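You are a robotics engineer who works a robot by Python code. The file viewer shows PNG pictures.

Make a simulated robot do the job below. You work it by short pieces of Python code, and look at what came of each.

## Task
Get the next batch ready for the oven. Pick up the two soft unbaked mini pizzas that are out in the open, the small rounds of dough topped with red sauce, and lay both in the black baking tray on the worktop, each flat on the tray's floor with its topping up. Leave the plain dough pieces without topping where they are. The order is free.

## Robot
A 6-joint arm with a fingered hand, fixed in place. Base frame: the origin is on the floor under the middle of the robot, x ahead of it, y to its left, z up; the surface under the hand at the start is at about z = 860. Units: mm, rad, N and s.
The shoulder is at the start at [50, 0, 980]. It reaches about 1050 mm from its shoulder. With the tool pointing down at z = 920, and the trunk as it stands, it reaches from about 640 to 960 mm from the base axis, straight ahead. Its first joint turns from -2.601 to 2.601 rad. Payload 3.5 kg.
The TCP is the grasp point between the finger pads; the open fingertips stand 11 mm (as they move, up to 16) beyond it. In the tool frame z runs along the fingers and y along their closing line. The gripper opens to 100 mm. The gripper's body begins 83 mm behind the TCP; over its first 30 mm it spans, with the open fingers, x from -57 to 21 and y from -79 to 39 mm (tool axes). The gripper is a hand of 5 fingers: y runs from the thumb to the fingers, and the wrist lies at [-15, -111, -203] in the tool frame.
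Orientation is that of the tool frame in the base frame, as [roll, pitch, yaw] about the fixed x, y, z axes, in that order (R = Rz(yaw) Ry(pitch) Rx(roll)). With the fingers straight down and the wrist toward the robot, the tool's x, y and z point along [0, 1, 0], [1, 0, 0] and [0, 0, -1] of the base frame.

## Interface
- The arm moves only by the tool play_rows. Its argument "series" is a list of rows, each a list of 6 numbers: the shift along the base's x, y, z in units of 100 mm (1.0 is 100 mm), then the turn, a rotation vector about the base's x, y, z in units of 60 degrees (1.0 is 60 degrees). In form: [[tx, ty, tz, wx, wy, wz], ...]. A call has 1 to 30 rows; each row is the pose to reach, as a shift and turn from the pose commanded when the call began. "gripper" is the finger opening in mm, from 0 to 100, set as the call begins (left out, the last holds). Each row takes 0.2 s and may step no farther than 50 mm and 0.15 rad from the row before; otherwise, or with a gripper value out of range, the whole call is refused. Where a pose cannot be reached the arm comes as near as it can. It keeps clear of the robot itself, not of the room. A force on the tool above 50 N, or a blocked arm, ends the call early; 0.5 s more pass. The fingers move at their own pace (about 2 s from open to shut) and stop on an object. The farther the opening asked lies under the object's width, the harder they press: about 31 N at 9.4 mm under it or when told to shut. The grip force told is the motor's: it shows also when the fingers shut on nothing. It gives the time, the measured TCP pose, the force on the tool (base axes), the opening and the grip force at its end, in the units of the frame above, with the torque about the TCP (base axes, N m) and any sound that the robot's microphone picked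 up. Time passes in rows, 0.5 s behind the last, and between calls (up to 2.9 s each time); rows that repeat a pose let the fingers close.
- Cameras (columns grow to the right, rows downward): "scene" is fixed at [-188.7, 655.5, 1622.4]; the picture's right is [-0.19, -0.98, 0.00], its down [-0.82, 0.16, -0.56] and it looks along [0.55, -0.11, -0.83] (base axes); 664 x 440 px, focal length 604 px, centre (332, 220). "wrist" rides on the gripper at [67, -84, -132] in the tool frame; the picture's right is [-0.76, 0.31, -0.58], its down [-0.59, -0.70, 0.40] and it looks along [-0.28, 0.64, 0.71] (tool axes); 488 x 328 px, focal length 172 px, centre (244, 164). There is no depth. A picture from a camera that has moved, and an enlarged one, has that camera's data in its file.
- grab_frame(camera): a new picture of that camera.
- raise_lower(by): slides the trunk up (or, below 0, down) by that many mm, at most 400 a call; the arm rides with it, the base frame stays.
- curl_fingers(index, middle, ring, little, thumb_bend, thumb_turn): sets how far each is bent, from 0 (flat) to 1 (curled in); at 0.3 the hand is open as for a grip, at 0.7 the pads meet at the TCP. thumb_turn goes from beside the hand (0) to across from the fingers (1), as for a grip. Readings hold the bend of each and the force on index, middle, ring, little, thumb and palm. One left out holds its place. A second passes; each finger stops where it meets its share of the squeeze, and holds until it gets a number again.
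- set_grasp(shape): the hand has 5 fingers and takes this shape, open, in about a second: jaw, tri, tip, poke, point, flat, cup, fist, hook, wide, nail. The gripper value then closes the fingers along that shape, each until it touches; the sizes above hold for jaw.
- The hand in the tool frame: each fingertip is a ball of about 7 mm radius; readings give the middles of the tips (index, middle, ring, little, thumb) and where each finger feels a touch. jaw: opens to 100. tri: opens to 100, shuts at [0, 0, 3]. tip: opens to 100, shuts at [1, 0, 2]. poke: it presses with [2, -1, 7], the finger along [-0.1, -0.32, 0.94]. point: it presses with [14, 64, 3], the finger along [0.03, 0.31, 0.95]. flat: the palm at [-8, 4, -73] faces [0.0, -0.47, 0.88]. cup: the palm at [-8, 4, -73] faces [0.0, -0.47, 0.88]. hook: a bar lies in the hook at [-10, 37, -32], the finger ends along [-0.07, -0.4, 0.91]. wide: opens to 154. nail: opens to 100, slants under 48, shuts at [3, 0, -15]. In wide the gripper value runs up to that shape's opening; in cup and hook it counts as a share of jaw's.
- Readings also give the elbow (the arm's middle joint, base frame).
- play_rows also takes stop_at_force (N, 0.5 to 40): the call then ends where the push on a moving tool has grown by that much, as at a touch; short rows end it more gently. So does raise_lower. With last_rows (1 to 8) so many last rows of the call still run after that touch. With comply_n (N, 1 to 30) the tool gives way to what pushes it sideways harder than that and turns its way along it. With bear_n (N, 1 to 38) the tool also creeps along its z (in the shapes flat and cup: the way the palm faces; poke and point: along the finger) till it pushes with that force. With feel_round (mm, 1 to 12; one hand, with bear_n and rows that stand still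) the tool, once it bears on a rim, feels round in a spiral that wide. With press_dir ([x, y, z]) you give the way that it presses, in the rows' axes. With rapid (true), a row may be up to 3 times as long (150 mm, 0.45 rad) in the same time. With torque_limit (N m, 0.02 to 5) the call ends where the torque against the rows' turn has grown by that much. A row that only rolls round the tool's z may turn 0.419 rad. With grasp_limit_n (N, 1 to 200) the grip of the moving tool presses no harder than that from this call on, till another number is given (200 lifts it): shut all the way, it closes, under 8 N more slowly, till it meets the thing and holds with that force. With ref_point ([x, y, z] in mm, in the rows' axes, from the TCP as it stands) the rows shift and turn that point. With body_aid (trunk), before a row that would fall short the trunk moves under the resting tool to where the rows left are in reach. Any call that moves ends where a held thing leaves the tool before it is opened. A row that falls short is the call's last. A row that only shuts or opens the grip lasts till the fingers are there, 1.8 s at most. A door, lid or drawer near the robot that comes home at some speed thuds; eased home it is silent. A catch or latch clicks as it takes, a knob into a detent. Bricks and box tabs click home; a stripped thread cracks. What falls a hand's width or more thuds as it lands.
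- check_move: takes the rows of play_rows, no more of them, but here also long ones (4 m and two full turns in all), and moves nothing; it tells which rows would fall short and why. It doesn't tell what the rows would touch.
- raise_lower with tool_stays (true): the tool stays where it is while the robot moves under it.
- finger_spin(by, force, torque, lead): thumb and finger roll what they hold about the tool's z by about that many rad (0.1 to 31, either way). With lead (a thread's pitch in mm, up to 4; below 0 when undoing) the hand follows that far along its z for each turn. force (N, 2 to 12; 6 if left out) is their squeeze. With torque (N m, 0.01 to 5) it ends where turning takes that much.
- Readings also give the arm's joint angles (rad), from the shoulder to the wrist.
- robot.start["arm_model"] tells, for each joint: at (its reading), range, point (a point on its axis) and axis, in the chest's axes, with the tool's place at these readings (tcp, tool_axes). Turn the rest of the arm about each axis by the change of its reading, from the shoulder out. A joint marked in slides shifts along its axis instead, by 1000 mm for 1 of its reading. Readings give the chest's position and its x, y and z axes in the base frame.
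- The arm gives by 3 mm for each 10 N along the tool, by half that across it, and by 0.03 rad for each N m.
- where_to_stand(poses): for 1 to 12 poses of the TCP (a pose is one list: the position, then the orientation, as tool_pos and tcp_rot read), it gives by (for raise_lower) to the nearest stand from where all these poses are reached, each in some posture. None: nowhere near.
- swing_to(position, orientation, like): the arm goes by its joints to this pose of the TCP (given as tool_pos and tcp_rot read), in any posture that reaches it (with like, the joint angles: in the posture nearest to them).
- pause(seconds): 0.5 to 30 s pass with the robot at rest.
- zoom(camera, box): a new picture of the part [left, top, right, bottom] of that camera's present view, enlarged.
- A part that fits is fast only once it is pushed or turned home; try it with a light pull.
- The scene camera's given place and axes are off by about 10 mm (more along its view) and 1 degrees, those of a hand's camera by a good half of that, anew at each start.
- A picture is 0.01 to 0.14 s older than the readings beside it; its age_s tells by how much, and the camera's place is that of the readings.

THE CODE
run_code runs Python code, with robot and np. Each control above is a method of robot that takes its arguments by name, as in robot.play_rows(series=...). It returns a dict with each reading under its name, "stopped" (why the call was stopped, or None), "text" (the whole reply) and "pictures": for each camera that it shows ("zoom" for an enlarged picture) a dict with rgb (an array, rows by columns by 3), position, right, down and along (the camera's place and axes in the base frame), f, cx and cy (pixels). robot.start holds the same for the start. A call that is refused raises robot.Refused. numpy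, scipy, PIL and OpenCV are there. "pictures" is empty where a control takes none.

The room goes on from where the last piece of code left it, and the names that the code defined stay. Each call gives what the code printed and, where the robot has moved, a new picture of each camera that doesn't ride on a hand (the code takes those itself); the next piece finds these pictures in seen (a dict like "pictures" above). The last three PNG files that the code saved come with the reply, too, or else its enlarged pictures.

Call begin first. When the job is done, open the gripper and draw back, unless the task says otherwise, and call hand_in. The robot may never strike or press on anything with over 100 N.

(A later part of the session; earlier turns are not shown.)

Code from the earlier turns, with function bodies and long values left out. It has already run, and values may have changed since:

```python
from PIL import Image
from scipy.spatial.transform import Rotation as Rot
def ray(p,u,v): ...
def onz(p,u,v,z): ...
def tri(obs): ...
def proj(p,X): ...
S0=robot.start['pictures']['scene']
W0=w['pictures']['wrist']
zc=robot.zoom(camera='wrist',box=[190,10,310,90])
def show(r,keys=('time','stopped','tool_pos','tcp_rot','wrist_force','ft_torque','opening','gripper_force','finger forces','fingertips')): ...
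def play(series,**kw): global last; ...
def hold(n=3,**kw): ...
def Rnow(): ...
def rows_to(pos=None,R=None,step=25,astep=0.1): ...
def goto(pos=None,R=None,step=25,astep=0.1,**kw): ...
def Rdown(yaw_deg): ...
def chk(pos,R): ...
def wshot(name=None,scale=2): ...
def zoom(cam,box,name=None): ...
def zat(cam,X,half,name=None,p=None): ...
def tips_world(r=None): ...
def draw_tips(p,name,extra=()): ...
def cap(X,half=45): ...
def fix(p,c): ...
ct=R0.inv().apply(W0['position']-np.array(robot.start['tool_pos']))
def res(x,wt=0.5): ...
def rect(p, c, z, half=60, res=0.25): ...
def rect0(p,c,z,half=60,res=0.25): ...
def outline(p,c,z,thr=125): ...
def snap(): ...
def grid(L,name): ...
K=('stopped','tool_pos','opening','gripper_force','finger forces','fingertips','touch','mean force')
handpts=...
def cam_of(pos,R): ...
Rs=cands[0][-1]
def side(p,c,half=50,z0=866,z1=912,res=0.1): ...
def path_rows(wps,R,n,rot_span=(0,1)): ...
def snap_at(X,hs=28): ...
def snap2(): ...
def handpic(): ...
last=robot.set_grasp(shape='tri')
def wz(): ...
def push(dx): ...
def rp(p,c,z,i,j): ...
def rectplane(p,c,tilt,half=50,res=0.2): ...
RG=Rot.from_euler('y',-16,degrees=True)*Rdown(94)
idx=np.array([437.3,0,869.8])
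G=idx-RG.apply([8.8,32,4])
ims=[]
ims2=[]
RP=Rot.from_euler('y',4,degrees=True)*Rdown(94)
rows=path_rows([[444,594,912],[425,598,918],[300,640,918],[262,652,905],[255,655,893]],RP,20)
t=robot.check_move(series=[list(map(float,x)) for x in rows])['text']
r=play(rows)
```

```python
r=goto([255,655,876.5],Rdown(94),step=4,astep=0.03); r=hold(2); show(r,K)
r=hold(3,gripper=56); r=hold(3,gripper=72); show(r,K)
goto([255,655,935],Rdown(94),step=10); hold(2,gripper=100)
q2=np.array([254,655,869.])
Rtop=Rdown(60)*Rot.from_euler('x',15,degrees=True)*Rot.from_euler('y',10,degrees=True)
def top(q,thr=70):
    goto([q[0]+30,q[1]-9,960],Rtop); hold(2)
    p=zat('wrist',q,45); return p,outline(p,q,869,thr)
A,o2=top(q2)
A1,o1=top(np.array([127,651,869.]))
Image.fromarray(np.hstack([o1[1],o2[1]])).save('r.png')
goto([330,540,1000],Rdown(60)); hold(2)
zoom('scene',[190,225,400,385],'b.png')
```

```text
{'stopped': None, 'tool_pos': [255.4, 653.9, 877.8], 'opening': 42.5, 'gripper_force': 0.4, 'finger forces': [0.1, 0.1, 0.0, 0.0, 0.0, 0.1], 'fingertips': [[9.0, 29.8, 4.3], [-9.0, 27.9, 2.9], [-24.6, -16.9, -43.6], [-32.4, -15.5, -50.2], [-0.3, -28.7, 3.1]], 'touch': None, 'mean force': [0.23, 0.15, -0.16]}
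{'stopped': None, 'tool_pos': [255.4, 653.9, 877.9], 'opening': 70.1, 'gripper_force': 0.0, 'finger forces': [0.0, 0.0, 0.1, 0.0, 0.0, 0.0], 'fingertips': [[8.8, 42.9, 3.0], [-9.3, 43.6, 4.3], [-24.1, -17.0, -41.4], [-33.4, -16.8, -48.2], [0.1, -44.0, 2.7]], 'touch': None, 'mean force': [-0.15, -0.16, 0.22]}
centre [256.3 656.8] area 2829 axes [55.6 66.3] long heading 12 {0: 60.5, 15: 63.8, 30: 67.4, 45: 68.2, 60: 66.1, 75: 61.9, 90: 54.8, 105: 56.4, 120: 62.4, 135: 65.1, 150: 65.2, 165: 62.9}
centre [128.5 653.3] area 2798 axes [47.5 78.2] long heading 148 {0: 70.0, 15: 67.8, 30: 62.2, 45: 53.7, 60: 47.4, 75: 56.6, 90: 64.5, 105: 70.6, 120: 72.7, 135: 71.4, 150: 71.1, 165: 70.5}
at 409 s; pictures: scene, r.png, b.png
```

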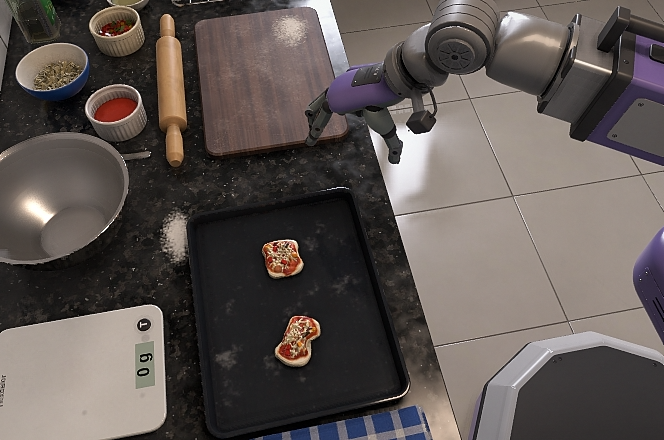

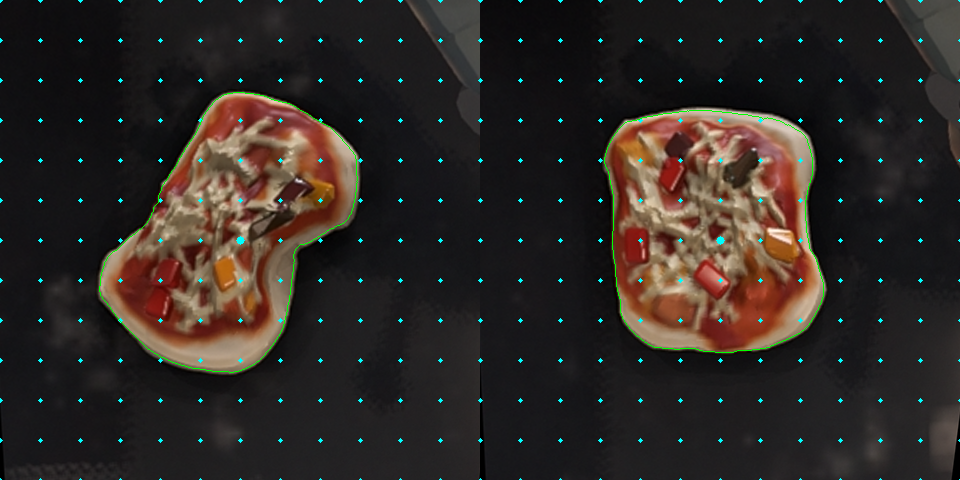

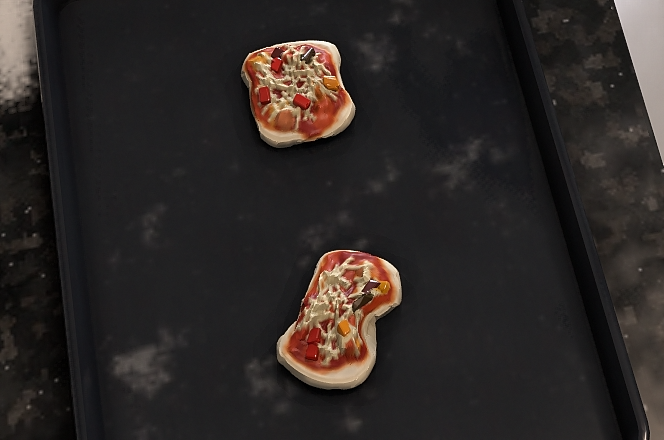

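```python
def sidepose(q,az,dist,zc=922):
    R=Rot.from_euler('z',az-25,degrees=True)*Rs
    cam=np.array([q[0]-dist*np.cos(np.radians(az)),q[1]-dist*np.sin(np.radians(az)),zc])
    return cam-R.apply(ct),R
for q in (q2,[128,653]):
    for az in (0,15,30,45):
        for dist in (190,230):
            pos,R=sidepose(q,az,dist)
            print(q[0],az,dist,pos.round(),(pos+R.apply([-15,-111,-203])).round(),round((pos+R.apply(handpts))[:,2].min()),chk(pos,R).split('\n')[0][:70])
```

```text
254.0 0 190 [230. 695. 930.] [  30.  630. 1025.] 907 every row is in reach
254.0 0 230 [190. 695. 930.] [ -10.  630. 1025.] 907 every row is in reach
254.0 15 190 [221. 688. 930.] [  44.  572. 1025.] 907 every row is in reach
254.0 15 230 [182. 678. 930.] [   5.  562. 1025.] 907 every row is in reach
254.0 30 190 [213. 678. 930.] [  72.  521. 1025.] 907 every row is in reach
254.0 30 230 [179. 658. 930.] [  38.  501. 1025.] 907 every row is in reach
254.0 45 190 [209. 667. 930.] [ 113.  478. 1025.] 907 would fall short: row 1 (row 1: joint 3 at its end (1 is at the should
254.0 45 230 [180. 639. 930.] [  85.  450. 1025.] 907 would fall short: row 1 (row 1: joint 3 at its end (1 is at the should
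128 0 190 [104. 693. 930.] [ -96.  628. 1025.] 907 every row is in reach
128 0 230 [ 64. 693. 930.] [-136.  628. 1025.] 907 every row is in reach
128 15 190 [ 95. 686. 930.] [ -82.  570. 1025.] 907 every row is in reach
128 15 230 [ 56. 676. 930.] [-121.  560. 1025.] 907 every row is in reach
128 30 190 [ 87. 676. 930.] [ -54.  519. 1025.] 907 every row is in reach
128 30 230 [ 53. 656. 930.] [ -88.  499. 1025.] 907 would fall short: row 1 (row 1: joint 3 at its end (1 is at the should
128 45 190 [ 83. 665. 930.] [ -13.  476. 1025.] 907 would fall short: row 1 (row 1: joint 3 at its end (1 is at the should
128 45 230 [ 54. 637. 930.] [ -41.  448. 1025.] 907 would fall short: row 1 (row 1: joint 3 at its end (1 is at the should
at 409 s; pictures: scene
```

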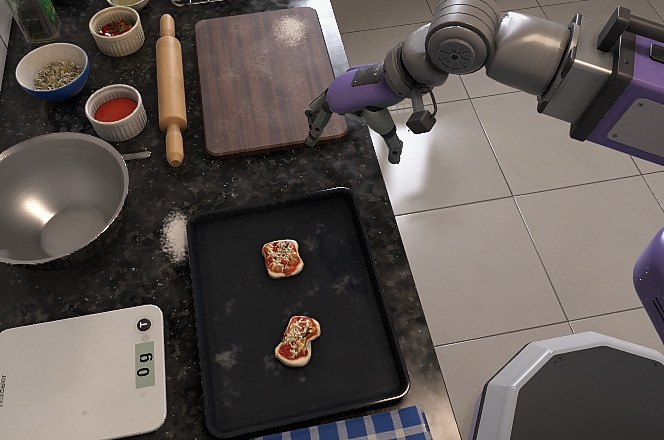

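```python
q1=np.array([128.5,653.3,869.]); q2=np.array([256.3,656.8,869.])
def sideviews():
    out=[]
    pos,R=sidepose(q2,25,200)
    rows=rows_to(pos+[0,0,60],R); t=robot.check_move(series=[list(map(float,x)) for x in rows])['text']; assert 'every row' in t,t
    play(rows); goto(pos,R,step=12,stop_at_force=4); hold(2); show(last,('stopped','tool_pos'))
    p=zat('wrist',q2+[0,0,3],40); out.append(side(p,q2,z0=852,z1=898))
    pos,R=sidepose(q1,28,180)
    rows=rows_to(pos,R,step=15); t=robot.check_move(series=[list(map(float,x)) for x in rows])['text']; assert 'every row' in t,t
    play(rows); hold(2); show(last,('stopped','tool_pos'))
    p=zat('wrist',q1+[0,0,3],44); out.append(side(p,q1,z0=852,z1=898))
    Image.fromarray(np.vstack(out)).save('s.png')
    goto(pos+[20,0,70],R,step=20)
sideviews()
```

```text
{'stopped': None, 'tool_pos': [207.4, 678.3, 930.2]}
{'stopped': None, 'tool_pos': [99.9, 682.5, 931.0]}
at 420 s; pictures: scene, s.png
```

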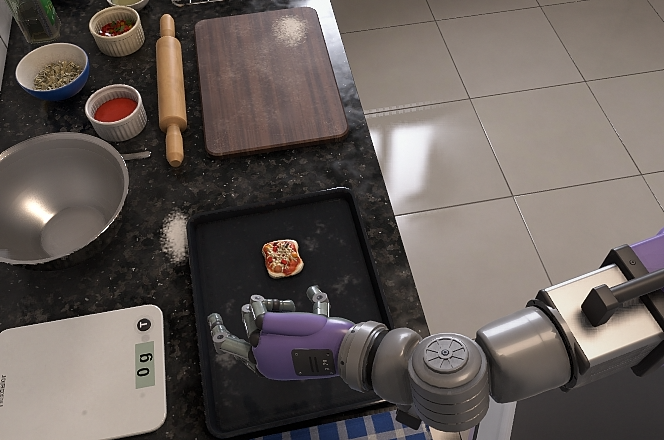

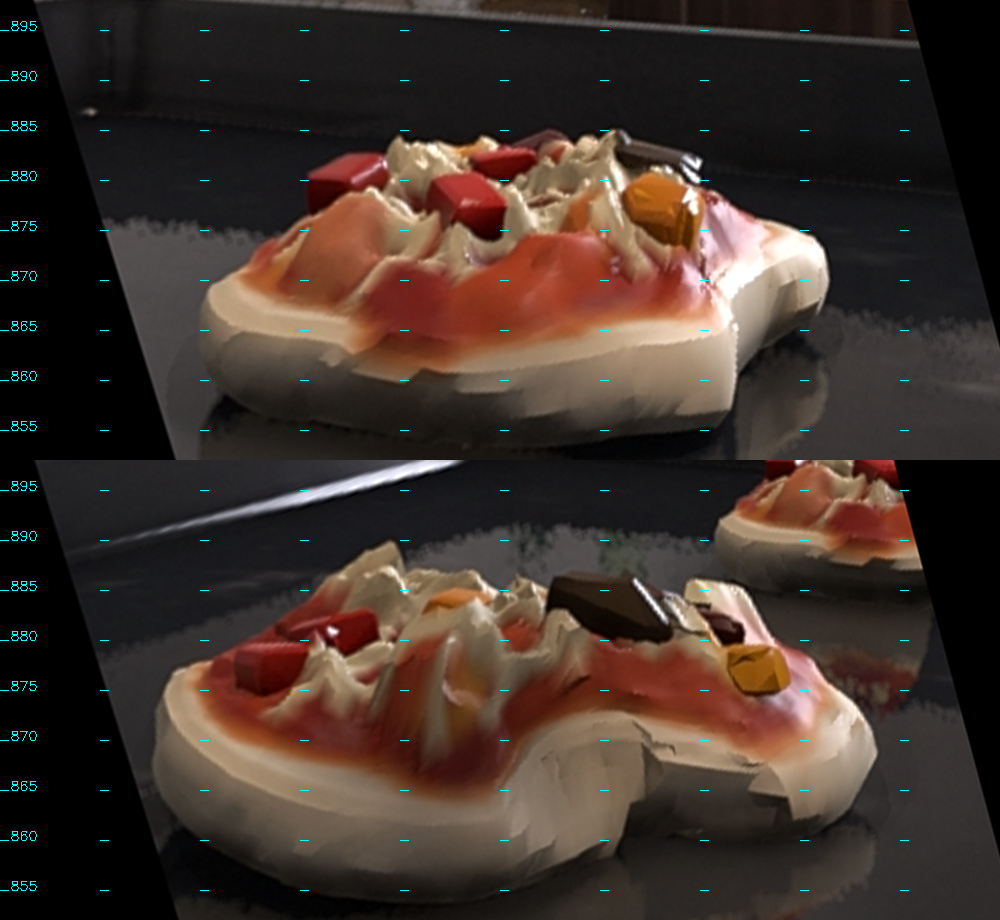

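```python
Rw=Rdown(62); cw=[130,653.5]
rows=rows_to(cw+[980],Rw); t=robot.check_move(series=[list(map(float,x)) for x in rows])['text']; assert 'every row' in t,t
play(rows); hold(8,gripper=8); show(last,K)
goto(cw+[905],Rw,step=15); hold(2)
ims=[];ims2=[]
for zt in (893,889,885.5):
    r=goto(cw+[zt],Rw,step=2,stop_at_force=6); r=hold(4); show(r,('stopped','tool_pos','opening','mean force','finger forces'))
    wz(); ims2.append(zat('scene',[130,641,875],36)['rgb'])
goto(cw+[920],Rw,step=6); hold(2); wz(); ims2.append(zat('scene',[130,641,875],36)['rgb'])
grid(ims,'a.png');grid(ims2,'b.png')
```

```text
{'stopped': None, 'tool_pos': [128.8, 654.5, 980.1], 'opening': 7.3, 'gripper_force': 0.0, 'finger forces': [0.0, 0.1, 0.0, 0.0, 0.0, 0.0], 'fingertips': [[9.0, 10.8, 2.7], [-9.1, 11.2, 4.4], [-24.1, -17.0, -41.4], [-33.3, -16.1, -48.9], [0.3, -13.2, 3.0]], 'touch': None, 'mean force': [-0.06, 0.09, 0.0]}
{'stopped': None, 'tool_pos': [128.7, 653.5, 894.6], 'opening': 7.3, 'mean force': [-0.11, -0.07, 0.0], 'finger forces': [0.0, 0.0, 0.1, 0.1, 0.1, 0.1]}
{'stopped': None, 'tool_pos': [129.2, 653.5, 890.3], 'opening': 9.9, 'mean force': [-0.08, -0.05, 1.49], 'finger forces': [0.0, 0.0, 0.0, 0.0, 0.0, 0.0]}
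{'stopped': None, 'tool_pos': [129.8, 654.1, 884.0], 'opening': 6.9, 'mean force': [0.27, -0.05, 5.12], 'finger forces': [0.0, 0.0, 0.0, 0.1, 0.1, 0.0]}
at 438 s; pictures: scene, a.png, b.png
```

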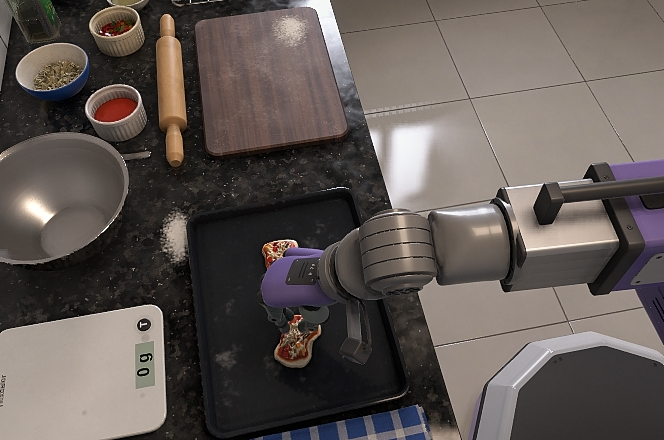

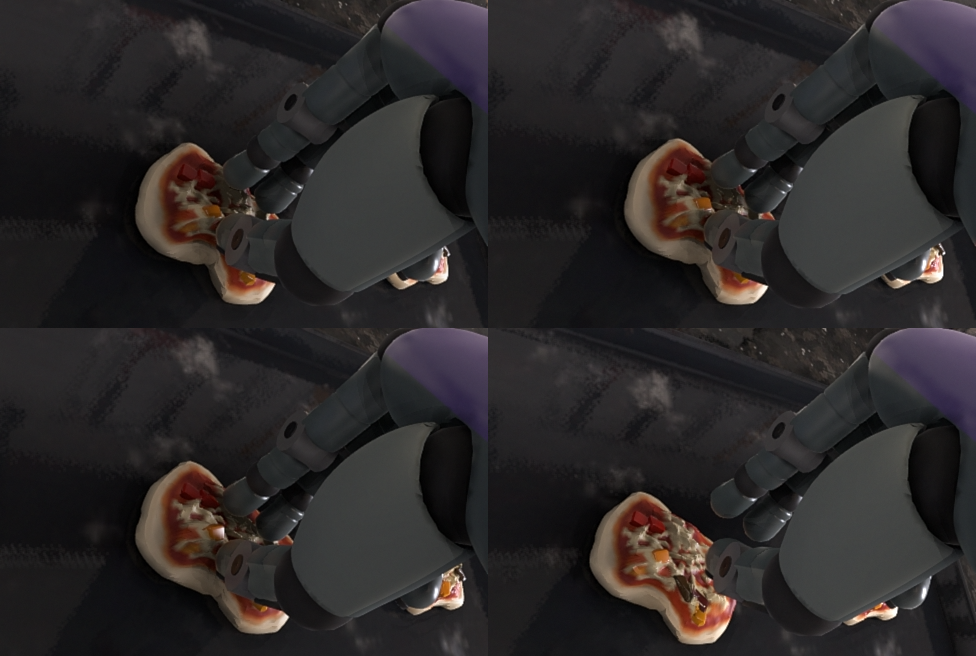

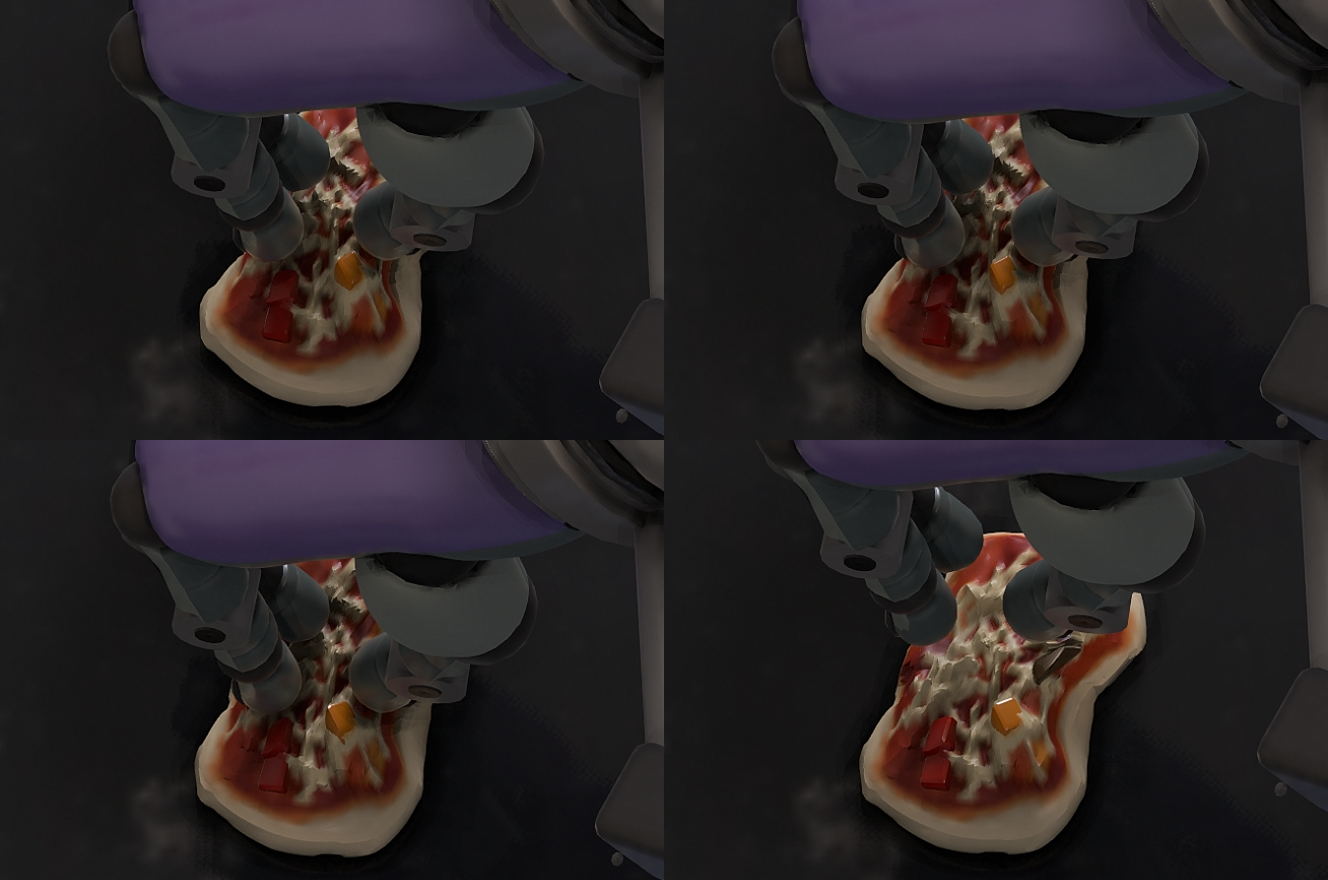

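```python
def topq(q,thr=70):
    hold(4,gripper=70)
    return top(q,thr)
Aa,oa=topq(q1)
goto(cw+[930],Rw,step=15); hold(6,gripper=8)
goto(cw+[897],Rw,step=10); 
r=goto(cw+[885.5],Rw,step=2,stop_at_force=8); r=hold(2); show(r,('stopped','tool_pos','opening','mean force'))
r=hold(4,gripper=14); show(r,('stopped','tool_pos','opening','mean force','fingertips','gripper_force'))
r=hold(4,gripper=20); show(r,('stopped','tool_pos','opening','mean force','fingertips','gripper_force'))
zat('scene',[130,641,875],36,'b.png')
goto(cw+[925],Rw,step=6)
Ab,ob=topq(q1)
Image.fromarray(np.hstack([o1[1],oa[1],ob[1]])).save('r.png')
```

```text
centre [129.6 653. ] area 3076 axes [50.4 80. ] long heading 148 {0: 73.0, 15: 70.7, 30: 64.6, 45: 55.5, 60: 48.4, 75: 58.1, 90: 66.0, 105: 72.8, 120: 75.5, 135: 74.2, 150: 73.5, 165: 72.5}
{'stopped': None, 'tool_pos': [129.8, 654.7, 886.8], 'opening': 7.8, 'mean force': [-0.47, -0.12, 2.29]}
{'stopped': None, 'tool_pos': [128.9, 653.1, 887.3], 'opening': 14.8, 'mean force': [-0.16, -0.42, 1.68], 'fingertips': [[7.5, 13.8, 4.0], [-8.6, 14.8, 3.7], [-24.1, -17.0, -41.4], [-33.3, -16.1, -48.9], [-0.8, -14.7, 2.8]], 'gripper_force': 0.1}
{'stopped': None, 'tool_pos': [129.0, 653.2, 887.1], 'opening': 20.9, 'mean force': [-0.14, -0.05, 0.56], 'fingertips': [[8.4, 17.2, 3.8], [-9.0, 16.9, 3.6], [-24.1, -17.0, -41.4], [-33.3, -16.1, -48.9], [0.1, -18.0, 3.2]], 'gripper_force': 0.1}
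centre [129.  652.9] area 3033 axes [50.3 78.8] long heading 148 {0: 72.2, 15: 70.1, 30: 64.1, 45: 55.2, 60: 48.1, 75: 57.4, 90: 65.5, 105: 72.1, 120: 74.7, 135: 73.4, 150: 72.5, 165: 71.8}
at 459 s; pictures: scene, b.png, r.png
```

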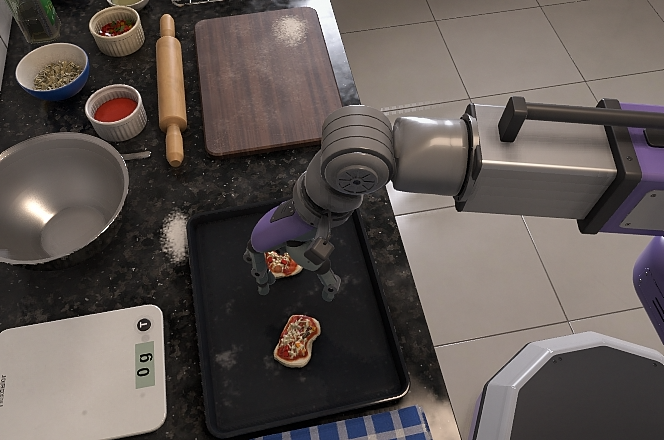

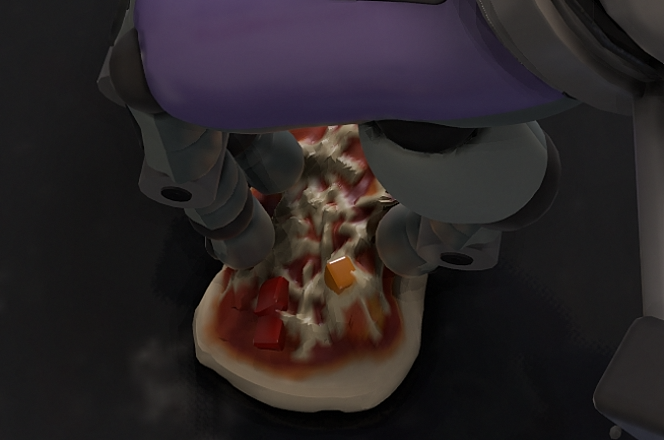

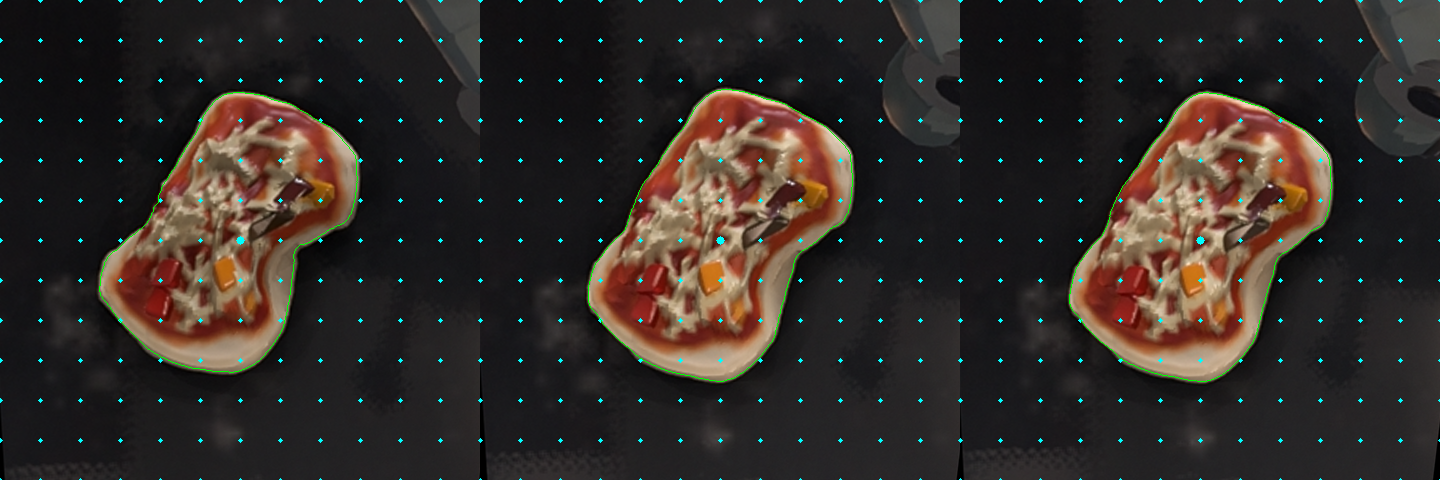

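```python
def safe(pos,R,**kw):
    rows=rows_to(pos,R,step=kw.pop('step',25)); t=robot.check_move(series=[list(map(float,x)) for x in rows])['text']; assert 'every row' in t,t
    return play(rows,**kw)
def squeeze(c,h,g0,g1,z=876.2):
    R=Rdown(h); c=list(c[:2])
    if last['tool_pos'][2]<915: goto(last['tool_pos'][:2]+[925],None,step=10)
    safe(c+[925],R); hold(5,gripper=g0)
    goto(c+[895],R,step=10)
    r=goto(c+[z],R,step=2.5,stop_at_force=1.5)
    if r['stopped']: print('touch on the way down',r['tool_pos'],r['finger forces']); 
    if r['tool_pos'][2]>z+3: goto(c+[925],R,step=8); return False
    for g in np.arange(g0-8,g1-0.1,-5).tolist()[:-1]+[g1]: r=hold(2,gripper=float(g))
    r=hold(4); print('squeezed',h,r['tool_pos'],r['opening'],r['gripper_force'],r['finger forces'])
    hold(4,gripper=g0-4); goto(c+[925],R,step=8); return True
def press(c,h,g,z):
    R=Rdown(h); c=list(c[:2])
    if last['tool_pos'][2]<905: goto(last['tool_pos'][:2]+[910],None,step=10)
    safe(c+[912],R)
    if abs(last['opening']-g)>3.5: hold(6,gripper=g)
    goto(c+[896],R,step=8)
    r=goto(c+[z],R,step=2.5,stop_at_force=10); r=hold(4); print('pressed',r['tool_pos'],r['opening'],r['mean force'])
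    goto(c+[912],R,step=6)
c=[129,652.9]
squeeze(c,148,88,57)
Aa,oa=topq(q1)
press([130,653.5],60,8,882.5)
Ab,ob2=topq(q1)
Image.fromarray(np.hstack([ob[1],oa[1],ob2[1]])).save('r.png')
```

```text
squeezed 148 [128.5, 651.2, 875.9] 57.3 0.7 [0.0, 0.0, 0.0, 0.1, 0.0, 0.0]
centre [131.6 652.7] area 2927 axes [53.4 72.1] long heading 147 {0: 70.0, 15: 69.2, 30: 64.4, 45: 56.7, 60: 50.6, 75: 59.2, 90: 65.8, 105: 71.1, 120: 72.4, 135: 69.3, 150: 65.7, 165: 67.0}
pressed [129.8, 653.8, 885.2] 8.7 [-0.17, -0.35, 3.15]
centre [131.5 653.4] area 3027 axes [52.6 75.7] long heading 147 {0: 72.0, 15: 70.5, 30: 64.7, 45: 56.2, 60: 50.4, 75: 59.5, 90: 66.5, 105: 72.7, 120: 74.4, 135: 71.4, 150: 69.1, 165: 69.9}
at 495 s; pictures: scene, r.png
```

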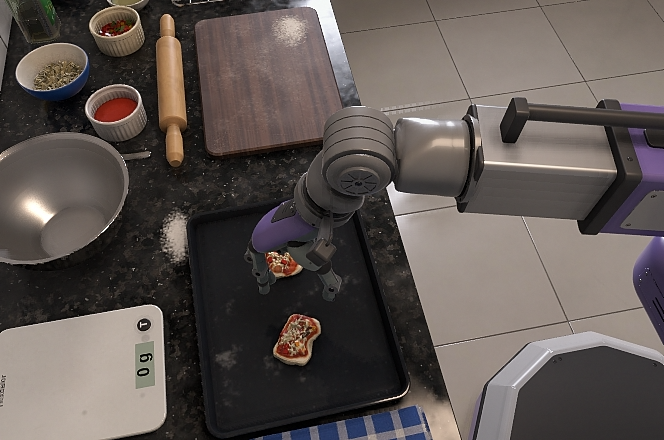

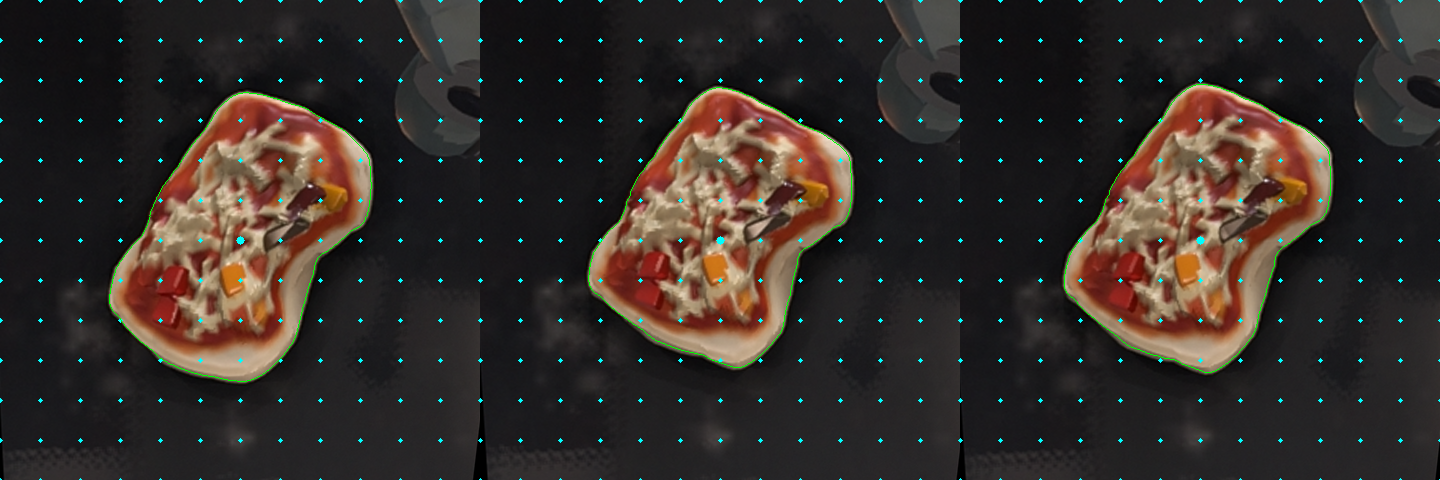

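```python
squeeze([132,654],114,90,57)
print(chk([131.4,652,876],Rdown(2)).split('\n')[0], '|', chk([131.4,652,876],Rdown(182)).split('\n')[0])
Aa,oa=topq(q1)
Image.fromarray(np.hstack([ob2[1],oa[1]])).save('r.png')
```

```text
squeezed 114 [131.2, 656.3, 877.0] 53.8 1.2 [0.0, 0.0, 0.1, 0.0, 0.0, 0.0]
every row is in reach | every row is in reach
centre [130.9 654.5] area 2878 axes [52.  72.2] long heading 158 {0: 72.0, 15: 71.2, 30: 66.2, 45: 58.2, 60: 50.7, 75: 56.2, 90: 61.2, 105: 64.7, 120: 66.3, 135: 65.4, 150: 66.9, 165: 69.2}
at 518 s; pictures: scene, r.png
```

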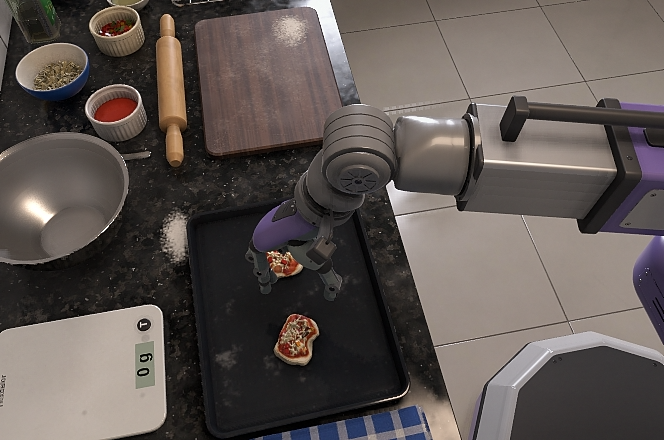

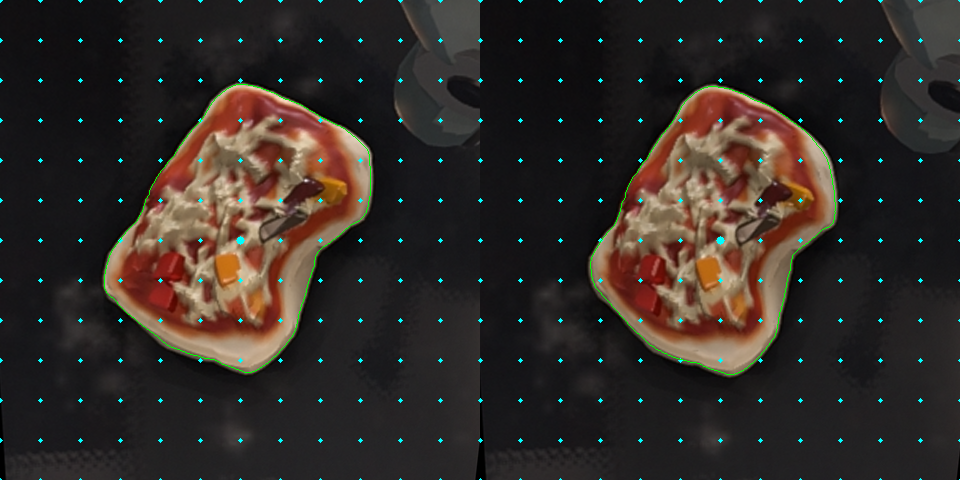

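```python
squeeze([131,653],3.5,88,57)
Aa,oa2=topq(q1)
cc=oa2[0].mean(0)
press(cc+[0.5,0.5],60,6,880.5)
Ab,ob2=topq(q1)
Image.fromarray(np.hstack([oa[1],oa2[1],ob2[1]])).save('r.png')
```

```text
squeezed 3.5 [130.7, 652.9, 877.2] 56.4 0.9 [0.0, 0.1, 0.0, 0.0, 0.0, 0.0]
centre [131.7 653.9] area 2855 axes [51.9 71.7] long heading 146 {0: 66.5, 15: 66.0, 30: 62.1, 45: 55.7, 60: 50.1, 75: 58.4, 90: 64.0, 105: 68.6, 120: 70.2, 135: 68.1, 150: 67.2, 165: 65.6}
pressed [132.2, 655.5, 883.1] 3.4 [-0.23, -0.06, 7.14]
centre [133.5 652.9] area 3126 axes [53.5 76. ] long heading 148 {0: 71.0, 15: 70.3, 30: 65.7, 45: 57.8, 60: 51.6, 75: 59.6, 90: 66.2, 105: 71.2, 120: 73.6, 135: 71.8, 150: 71.5, 165: 69.5}
at 553 s; pictures: scene, r.png
```

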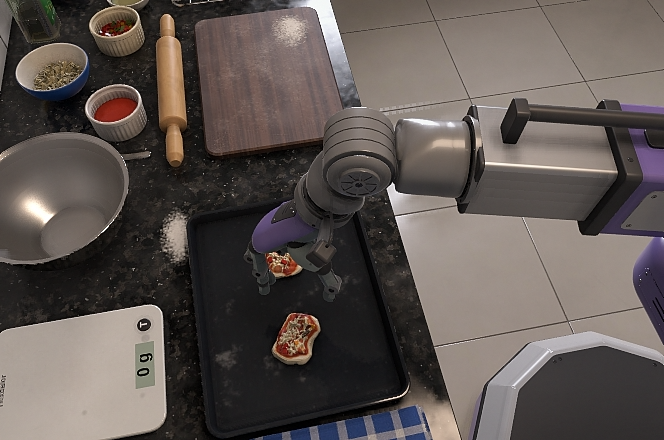

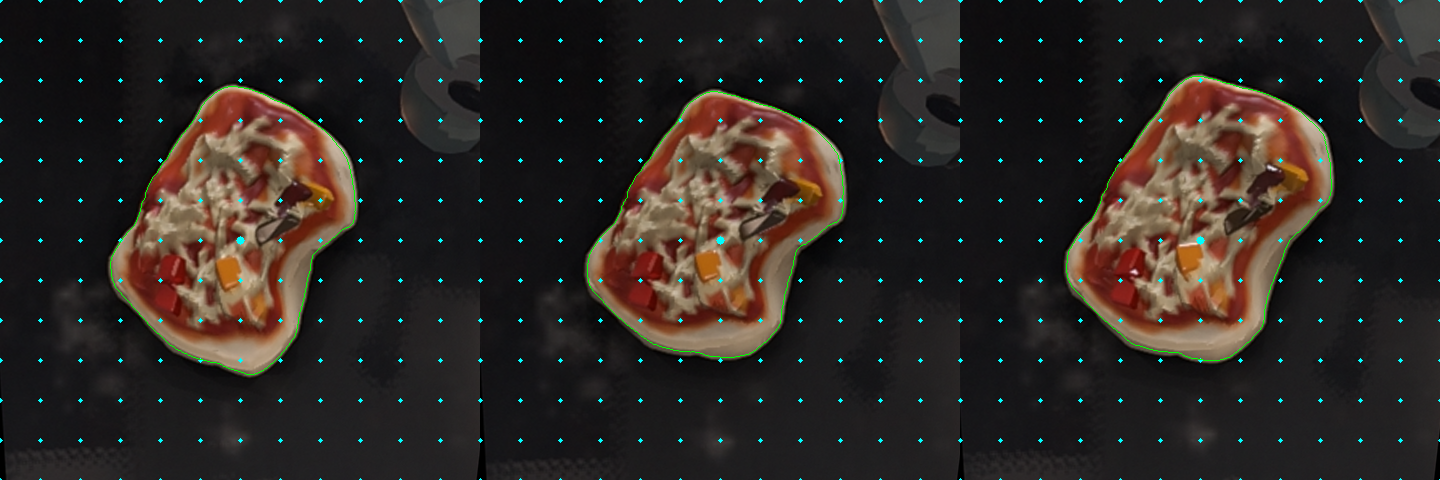

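```python
cc=ob2[0].mean(0)
press(cc+[0.3,0.5],58,15,878.5)
Aa,oa=topq(q1)
cc=oa[0].mean(0)
squeeze(cc,143,88,56,z=875.8)
Ab,ob3=topq(q1)
Image.fromarray(np.hstack([ob2[1],oa[1],ob3[1]])).save('r.png')
```

```text
pressed [133.9, 653.8, 881.3] 13.8 [0.13, 0.39, 7.07]
centre [133.7 653.7] area 3359 axes [56.  77.8] long heading 147 {0: 73.2, 15: 72.1, 30: 67.0, 45: 59.0, 60: 54.3, 75: 61.1, 90: 67.8, 105: 73.4, 120: 76.0, 135: 74.2, 150: 73.5, 165: 72.0}
squeezed 143 [133.1, 653.2, 876.1] 55.3 1.1 [0.0, 0.0, 0.0, 0.1, 0.0, 0.0]
centre [134.8 653.2] area 3120 axes [58.9 69.1] long heading 153 {0: 71.5, 15: 71.4, 30: 67.4, 45: 60.6, 60: 57.0, 75: 61.4, 90: 66.5, 105: 69.4, 120: 70.2, 135: 66.6, 150: 63.5, 165: 68.1}
at 590 s; pictures: scene, r.png
```

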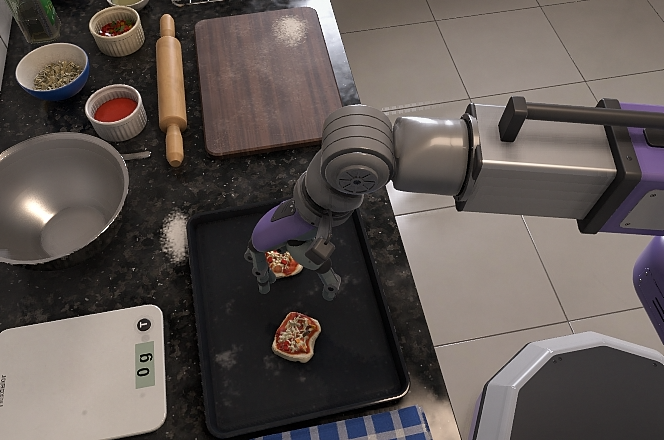

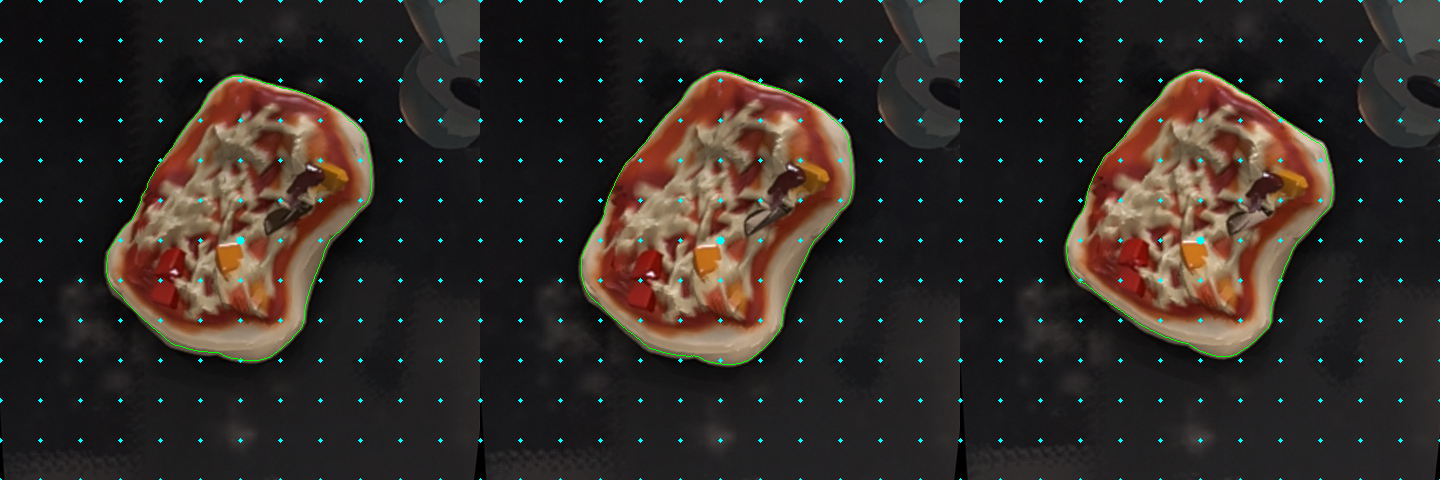

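```python
def diag(pts,h):
    d=np.array([np.cos(np.radians(h)),np.sin(np.radians(h))]); t=pts@d
    a=pts[t>t.max()-3].mean(0); b=pts[t<t.min()+3].mean(0)
    return (a+b)/2, np.degrees(np.arctan2(*(a-b)[::-1]))
c,h=diag(ob3[0],5); print(c,h); squeeze(c,h,88,59,z=875.8)
Aa,oa=topq(q1)
c,h=diag(oa[0],114); print(c,h); squeeze(c,h,88,59,z=875.8)
Aa,oa=topq(q1)
cc=oa[0].mean(0)
press(cc+[-0.5,-0.8],58,21,878.5)
Ab,ob4=topq(q1)
press([256.3,656.8],94,14,881)
Ac,oc=topq(q2)
Image.fromarray(np.hstack([oa[1],ob4[1],oc[1]])).save('r.png')
```

```text
[135.04826097 650.85131011] 6.097311920733524
squeezed 6.097311920733524 [135.3, 652.1, 875.8] 57.8 0.8 [0.0, 0.0, 0.0, 0.0, 0.0, 0.0]
centre [136.9 654.3] area 3184 axes [57.7 71.6] long heading 141 {0: 69.0, 15: 68.0, 30: 64.2, 45: 58.7, 60: 55.9, 75: 63.2, 90: 68.5, 105: 72.3, 120: 73.3, 135: 69.8, 150: 66.2, 165: 67.3}
[137.27186767 654.55833091] 113.97326741159576
squeezed 113.97326741159576 [136.7, 654.8, 877.7] 55.7 1.1 [0.0, 0.1, 0.0, 0.0, 0.0, 0.1]
centre [137.2 654.4] area 3161 axes [58.  70.6] long heading 155 {0: 71.8, 15: 70.8, 30: 66.7, 45: 60.5, 60: 56.8, 75: 60.6, 90: 65.5, 105: 68.3, 120: 69.0, 135: 65.9, 150: 66.1, 165: 69.2}
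pressed [137.0, 655.1, 880.4] 20.4 [0.08, 0.13, 6.36]
centre [136.3 653.8] area 3276 axes [58.7 72.1] long heading 149 {0: 72.0, 15: 70.9, 30: 66.3, 45: 59.8, 60: 57.5, 75: 61.5, 90: 67.0, 105: 70.8, 120: 72.0, 135: 69.1, 150: 67.7, 165: 70.0}
pressed [255.5, 655.9, 883.4] 13.7 [-0.06, -0.12, 7.0]
centre [256.1 655.2] area 3272 axes [59.8 71.1] long heading 7 {0: 65.2, 15: 69.4, 30: 72.7, 45: 72.7, 60: 69.1, 75: 63.7, 90: 56.8, 105: 61.1, 120: 68.1, 135: 70.5, 150: 70.4, 165: 68.3}
at 664 s; pictures: scene, r.png
```

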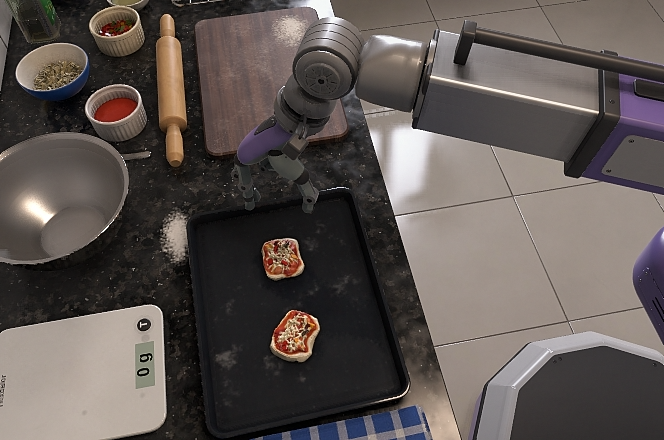

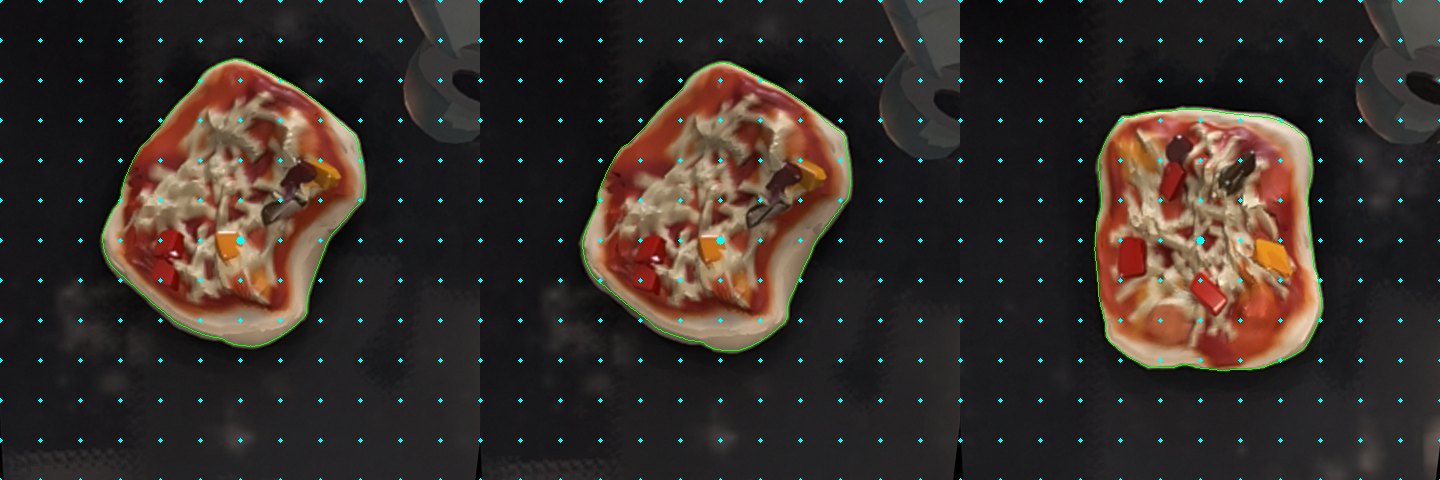

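```python
q1=np.array([136.3,653.8,869.]); q2=np.array([256.1,655.2,869.])
hold(4,gripper=100)
goto([270,650,1000],Rdown(60))
sideviews()
```

```text
{'stopped': None, 'tool_pos': [206.3, 678.2, 931.1]}
{'stopped': None, 'tool_pos': [107.4, 681.4, 930.2]}
at 676 s; pictures: scene, s.png
```

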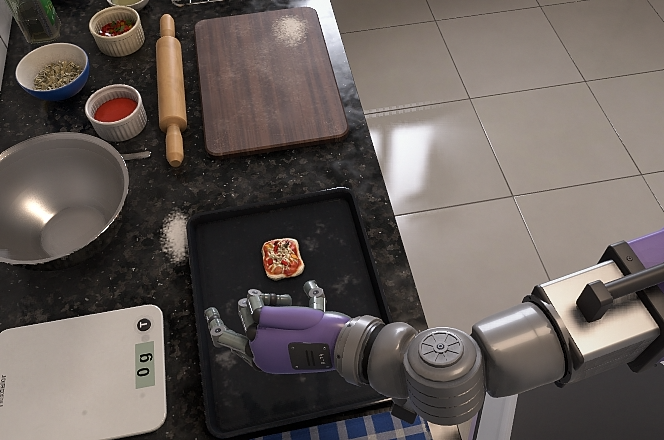

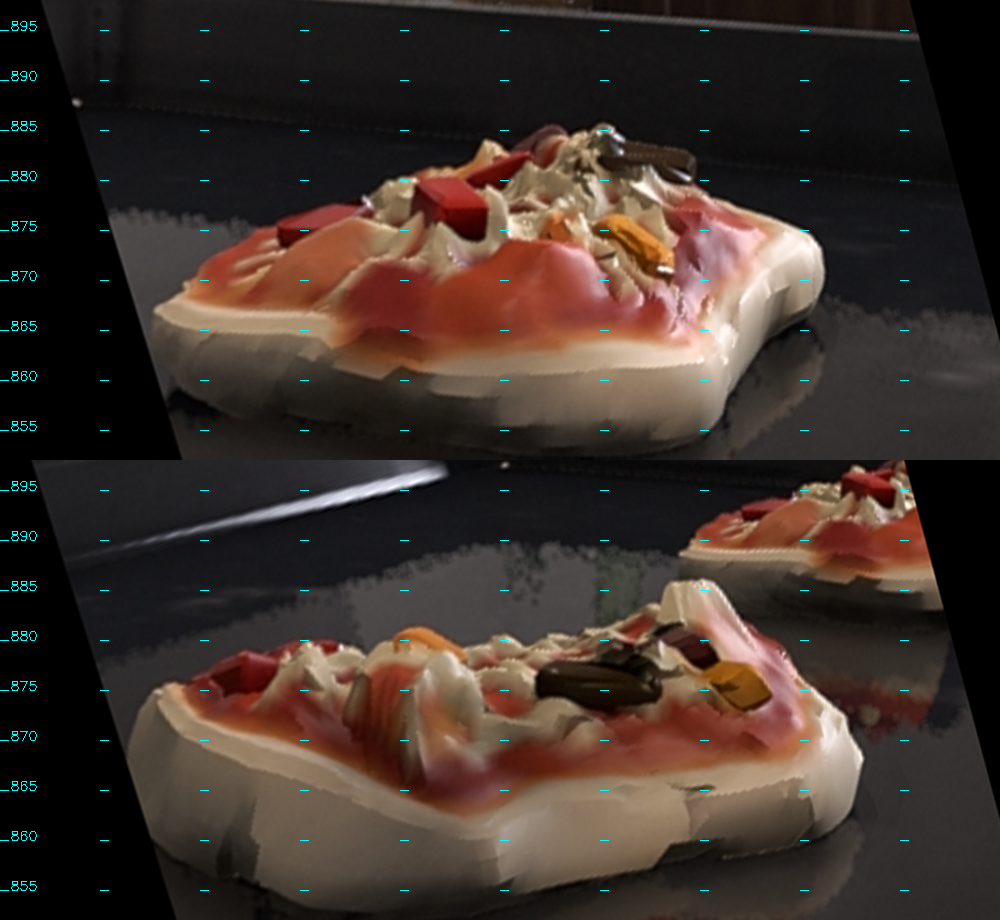

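```python
safe([200,640,1050],Rdown(45))
safe([262.9,561,1050],Rdown(0)); 
last=robot.set_grasp(shape='jaw'); hold(4,gripper=100); last=robot.pause(seconds=3); show(last)
Wn=wshot()
Image.fromarray(np.hstack([W0['rgb'],Wn['rgb']])).resize((1464,492),Image.LANCZOS).save('w.png')
zn=zoom('wrist',[190,10,310,90])
Image.fromarray(np.hstack([zc['pictures']['zoom']['rgb'],zn['rgb']])).save('zc.png')
Sn=robot.grab_frame(camera='scene')['pictures']['scene']
d=np.abs(Sn['rgb'].astype(int)-S0['rgb'].astype(int)).max(2)
zt=zoom('scene',[190,225,400,385])
Image.fromarray(np.hstack([np.repeat(np.clip(d*3,0,255).astype('u1')[...,None],3,2),zt['rgb']])).save('d.png')
```

```text
{'time': 686.7, 'stopped': None, 'tool_pos': [262.0, 563.5, 1052.2], 'tcp_rot': [3.141, 0.001, 1.574], 'wrist_force': [-0.4, 0.2, 0.7], 'ft_torque': [0.0, 0.03, -0.03], 'opening': 100.0, 'gripper_force': 0.1, 'finger forces': [0.0, 0.1, 0.1, 0.0, 0.0, 0.1], 'fingertips': [[6.5, 56.0, 0.4], [-10.7, 56.9, 4.2], [-27.4, 58.4, 1.1], [-43.3, 53.0, -20.9], [-0.1, -58.2, 2.2]]}
at 687 s; pictures: scene, w.png, zc.png, d.png
```

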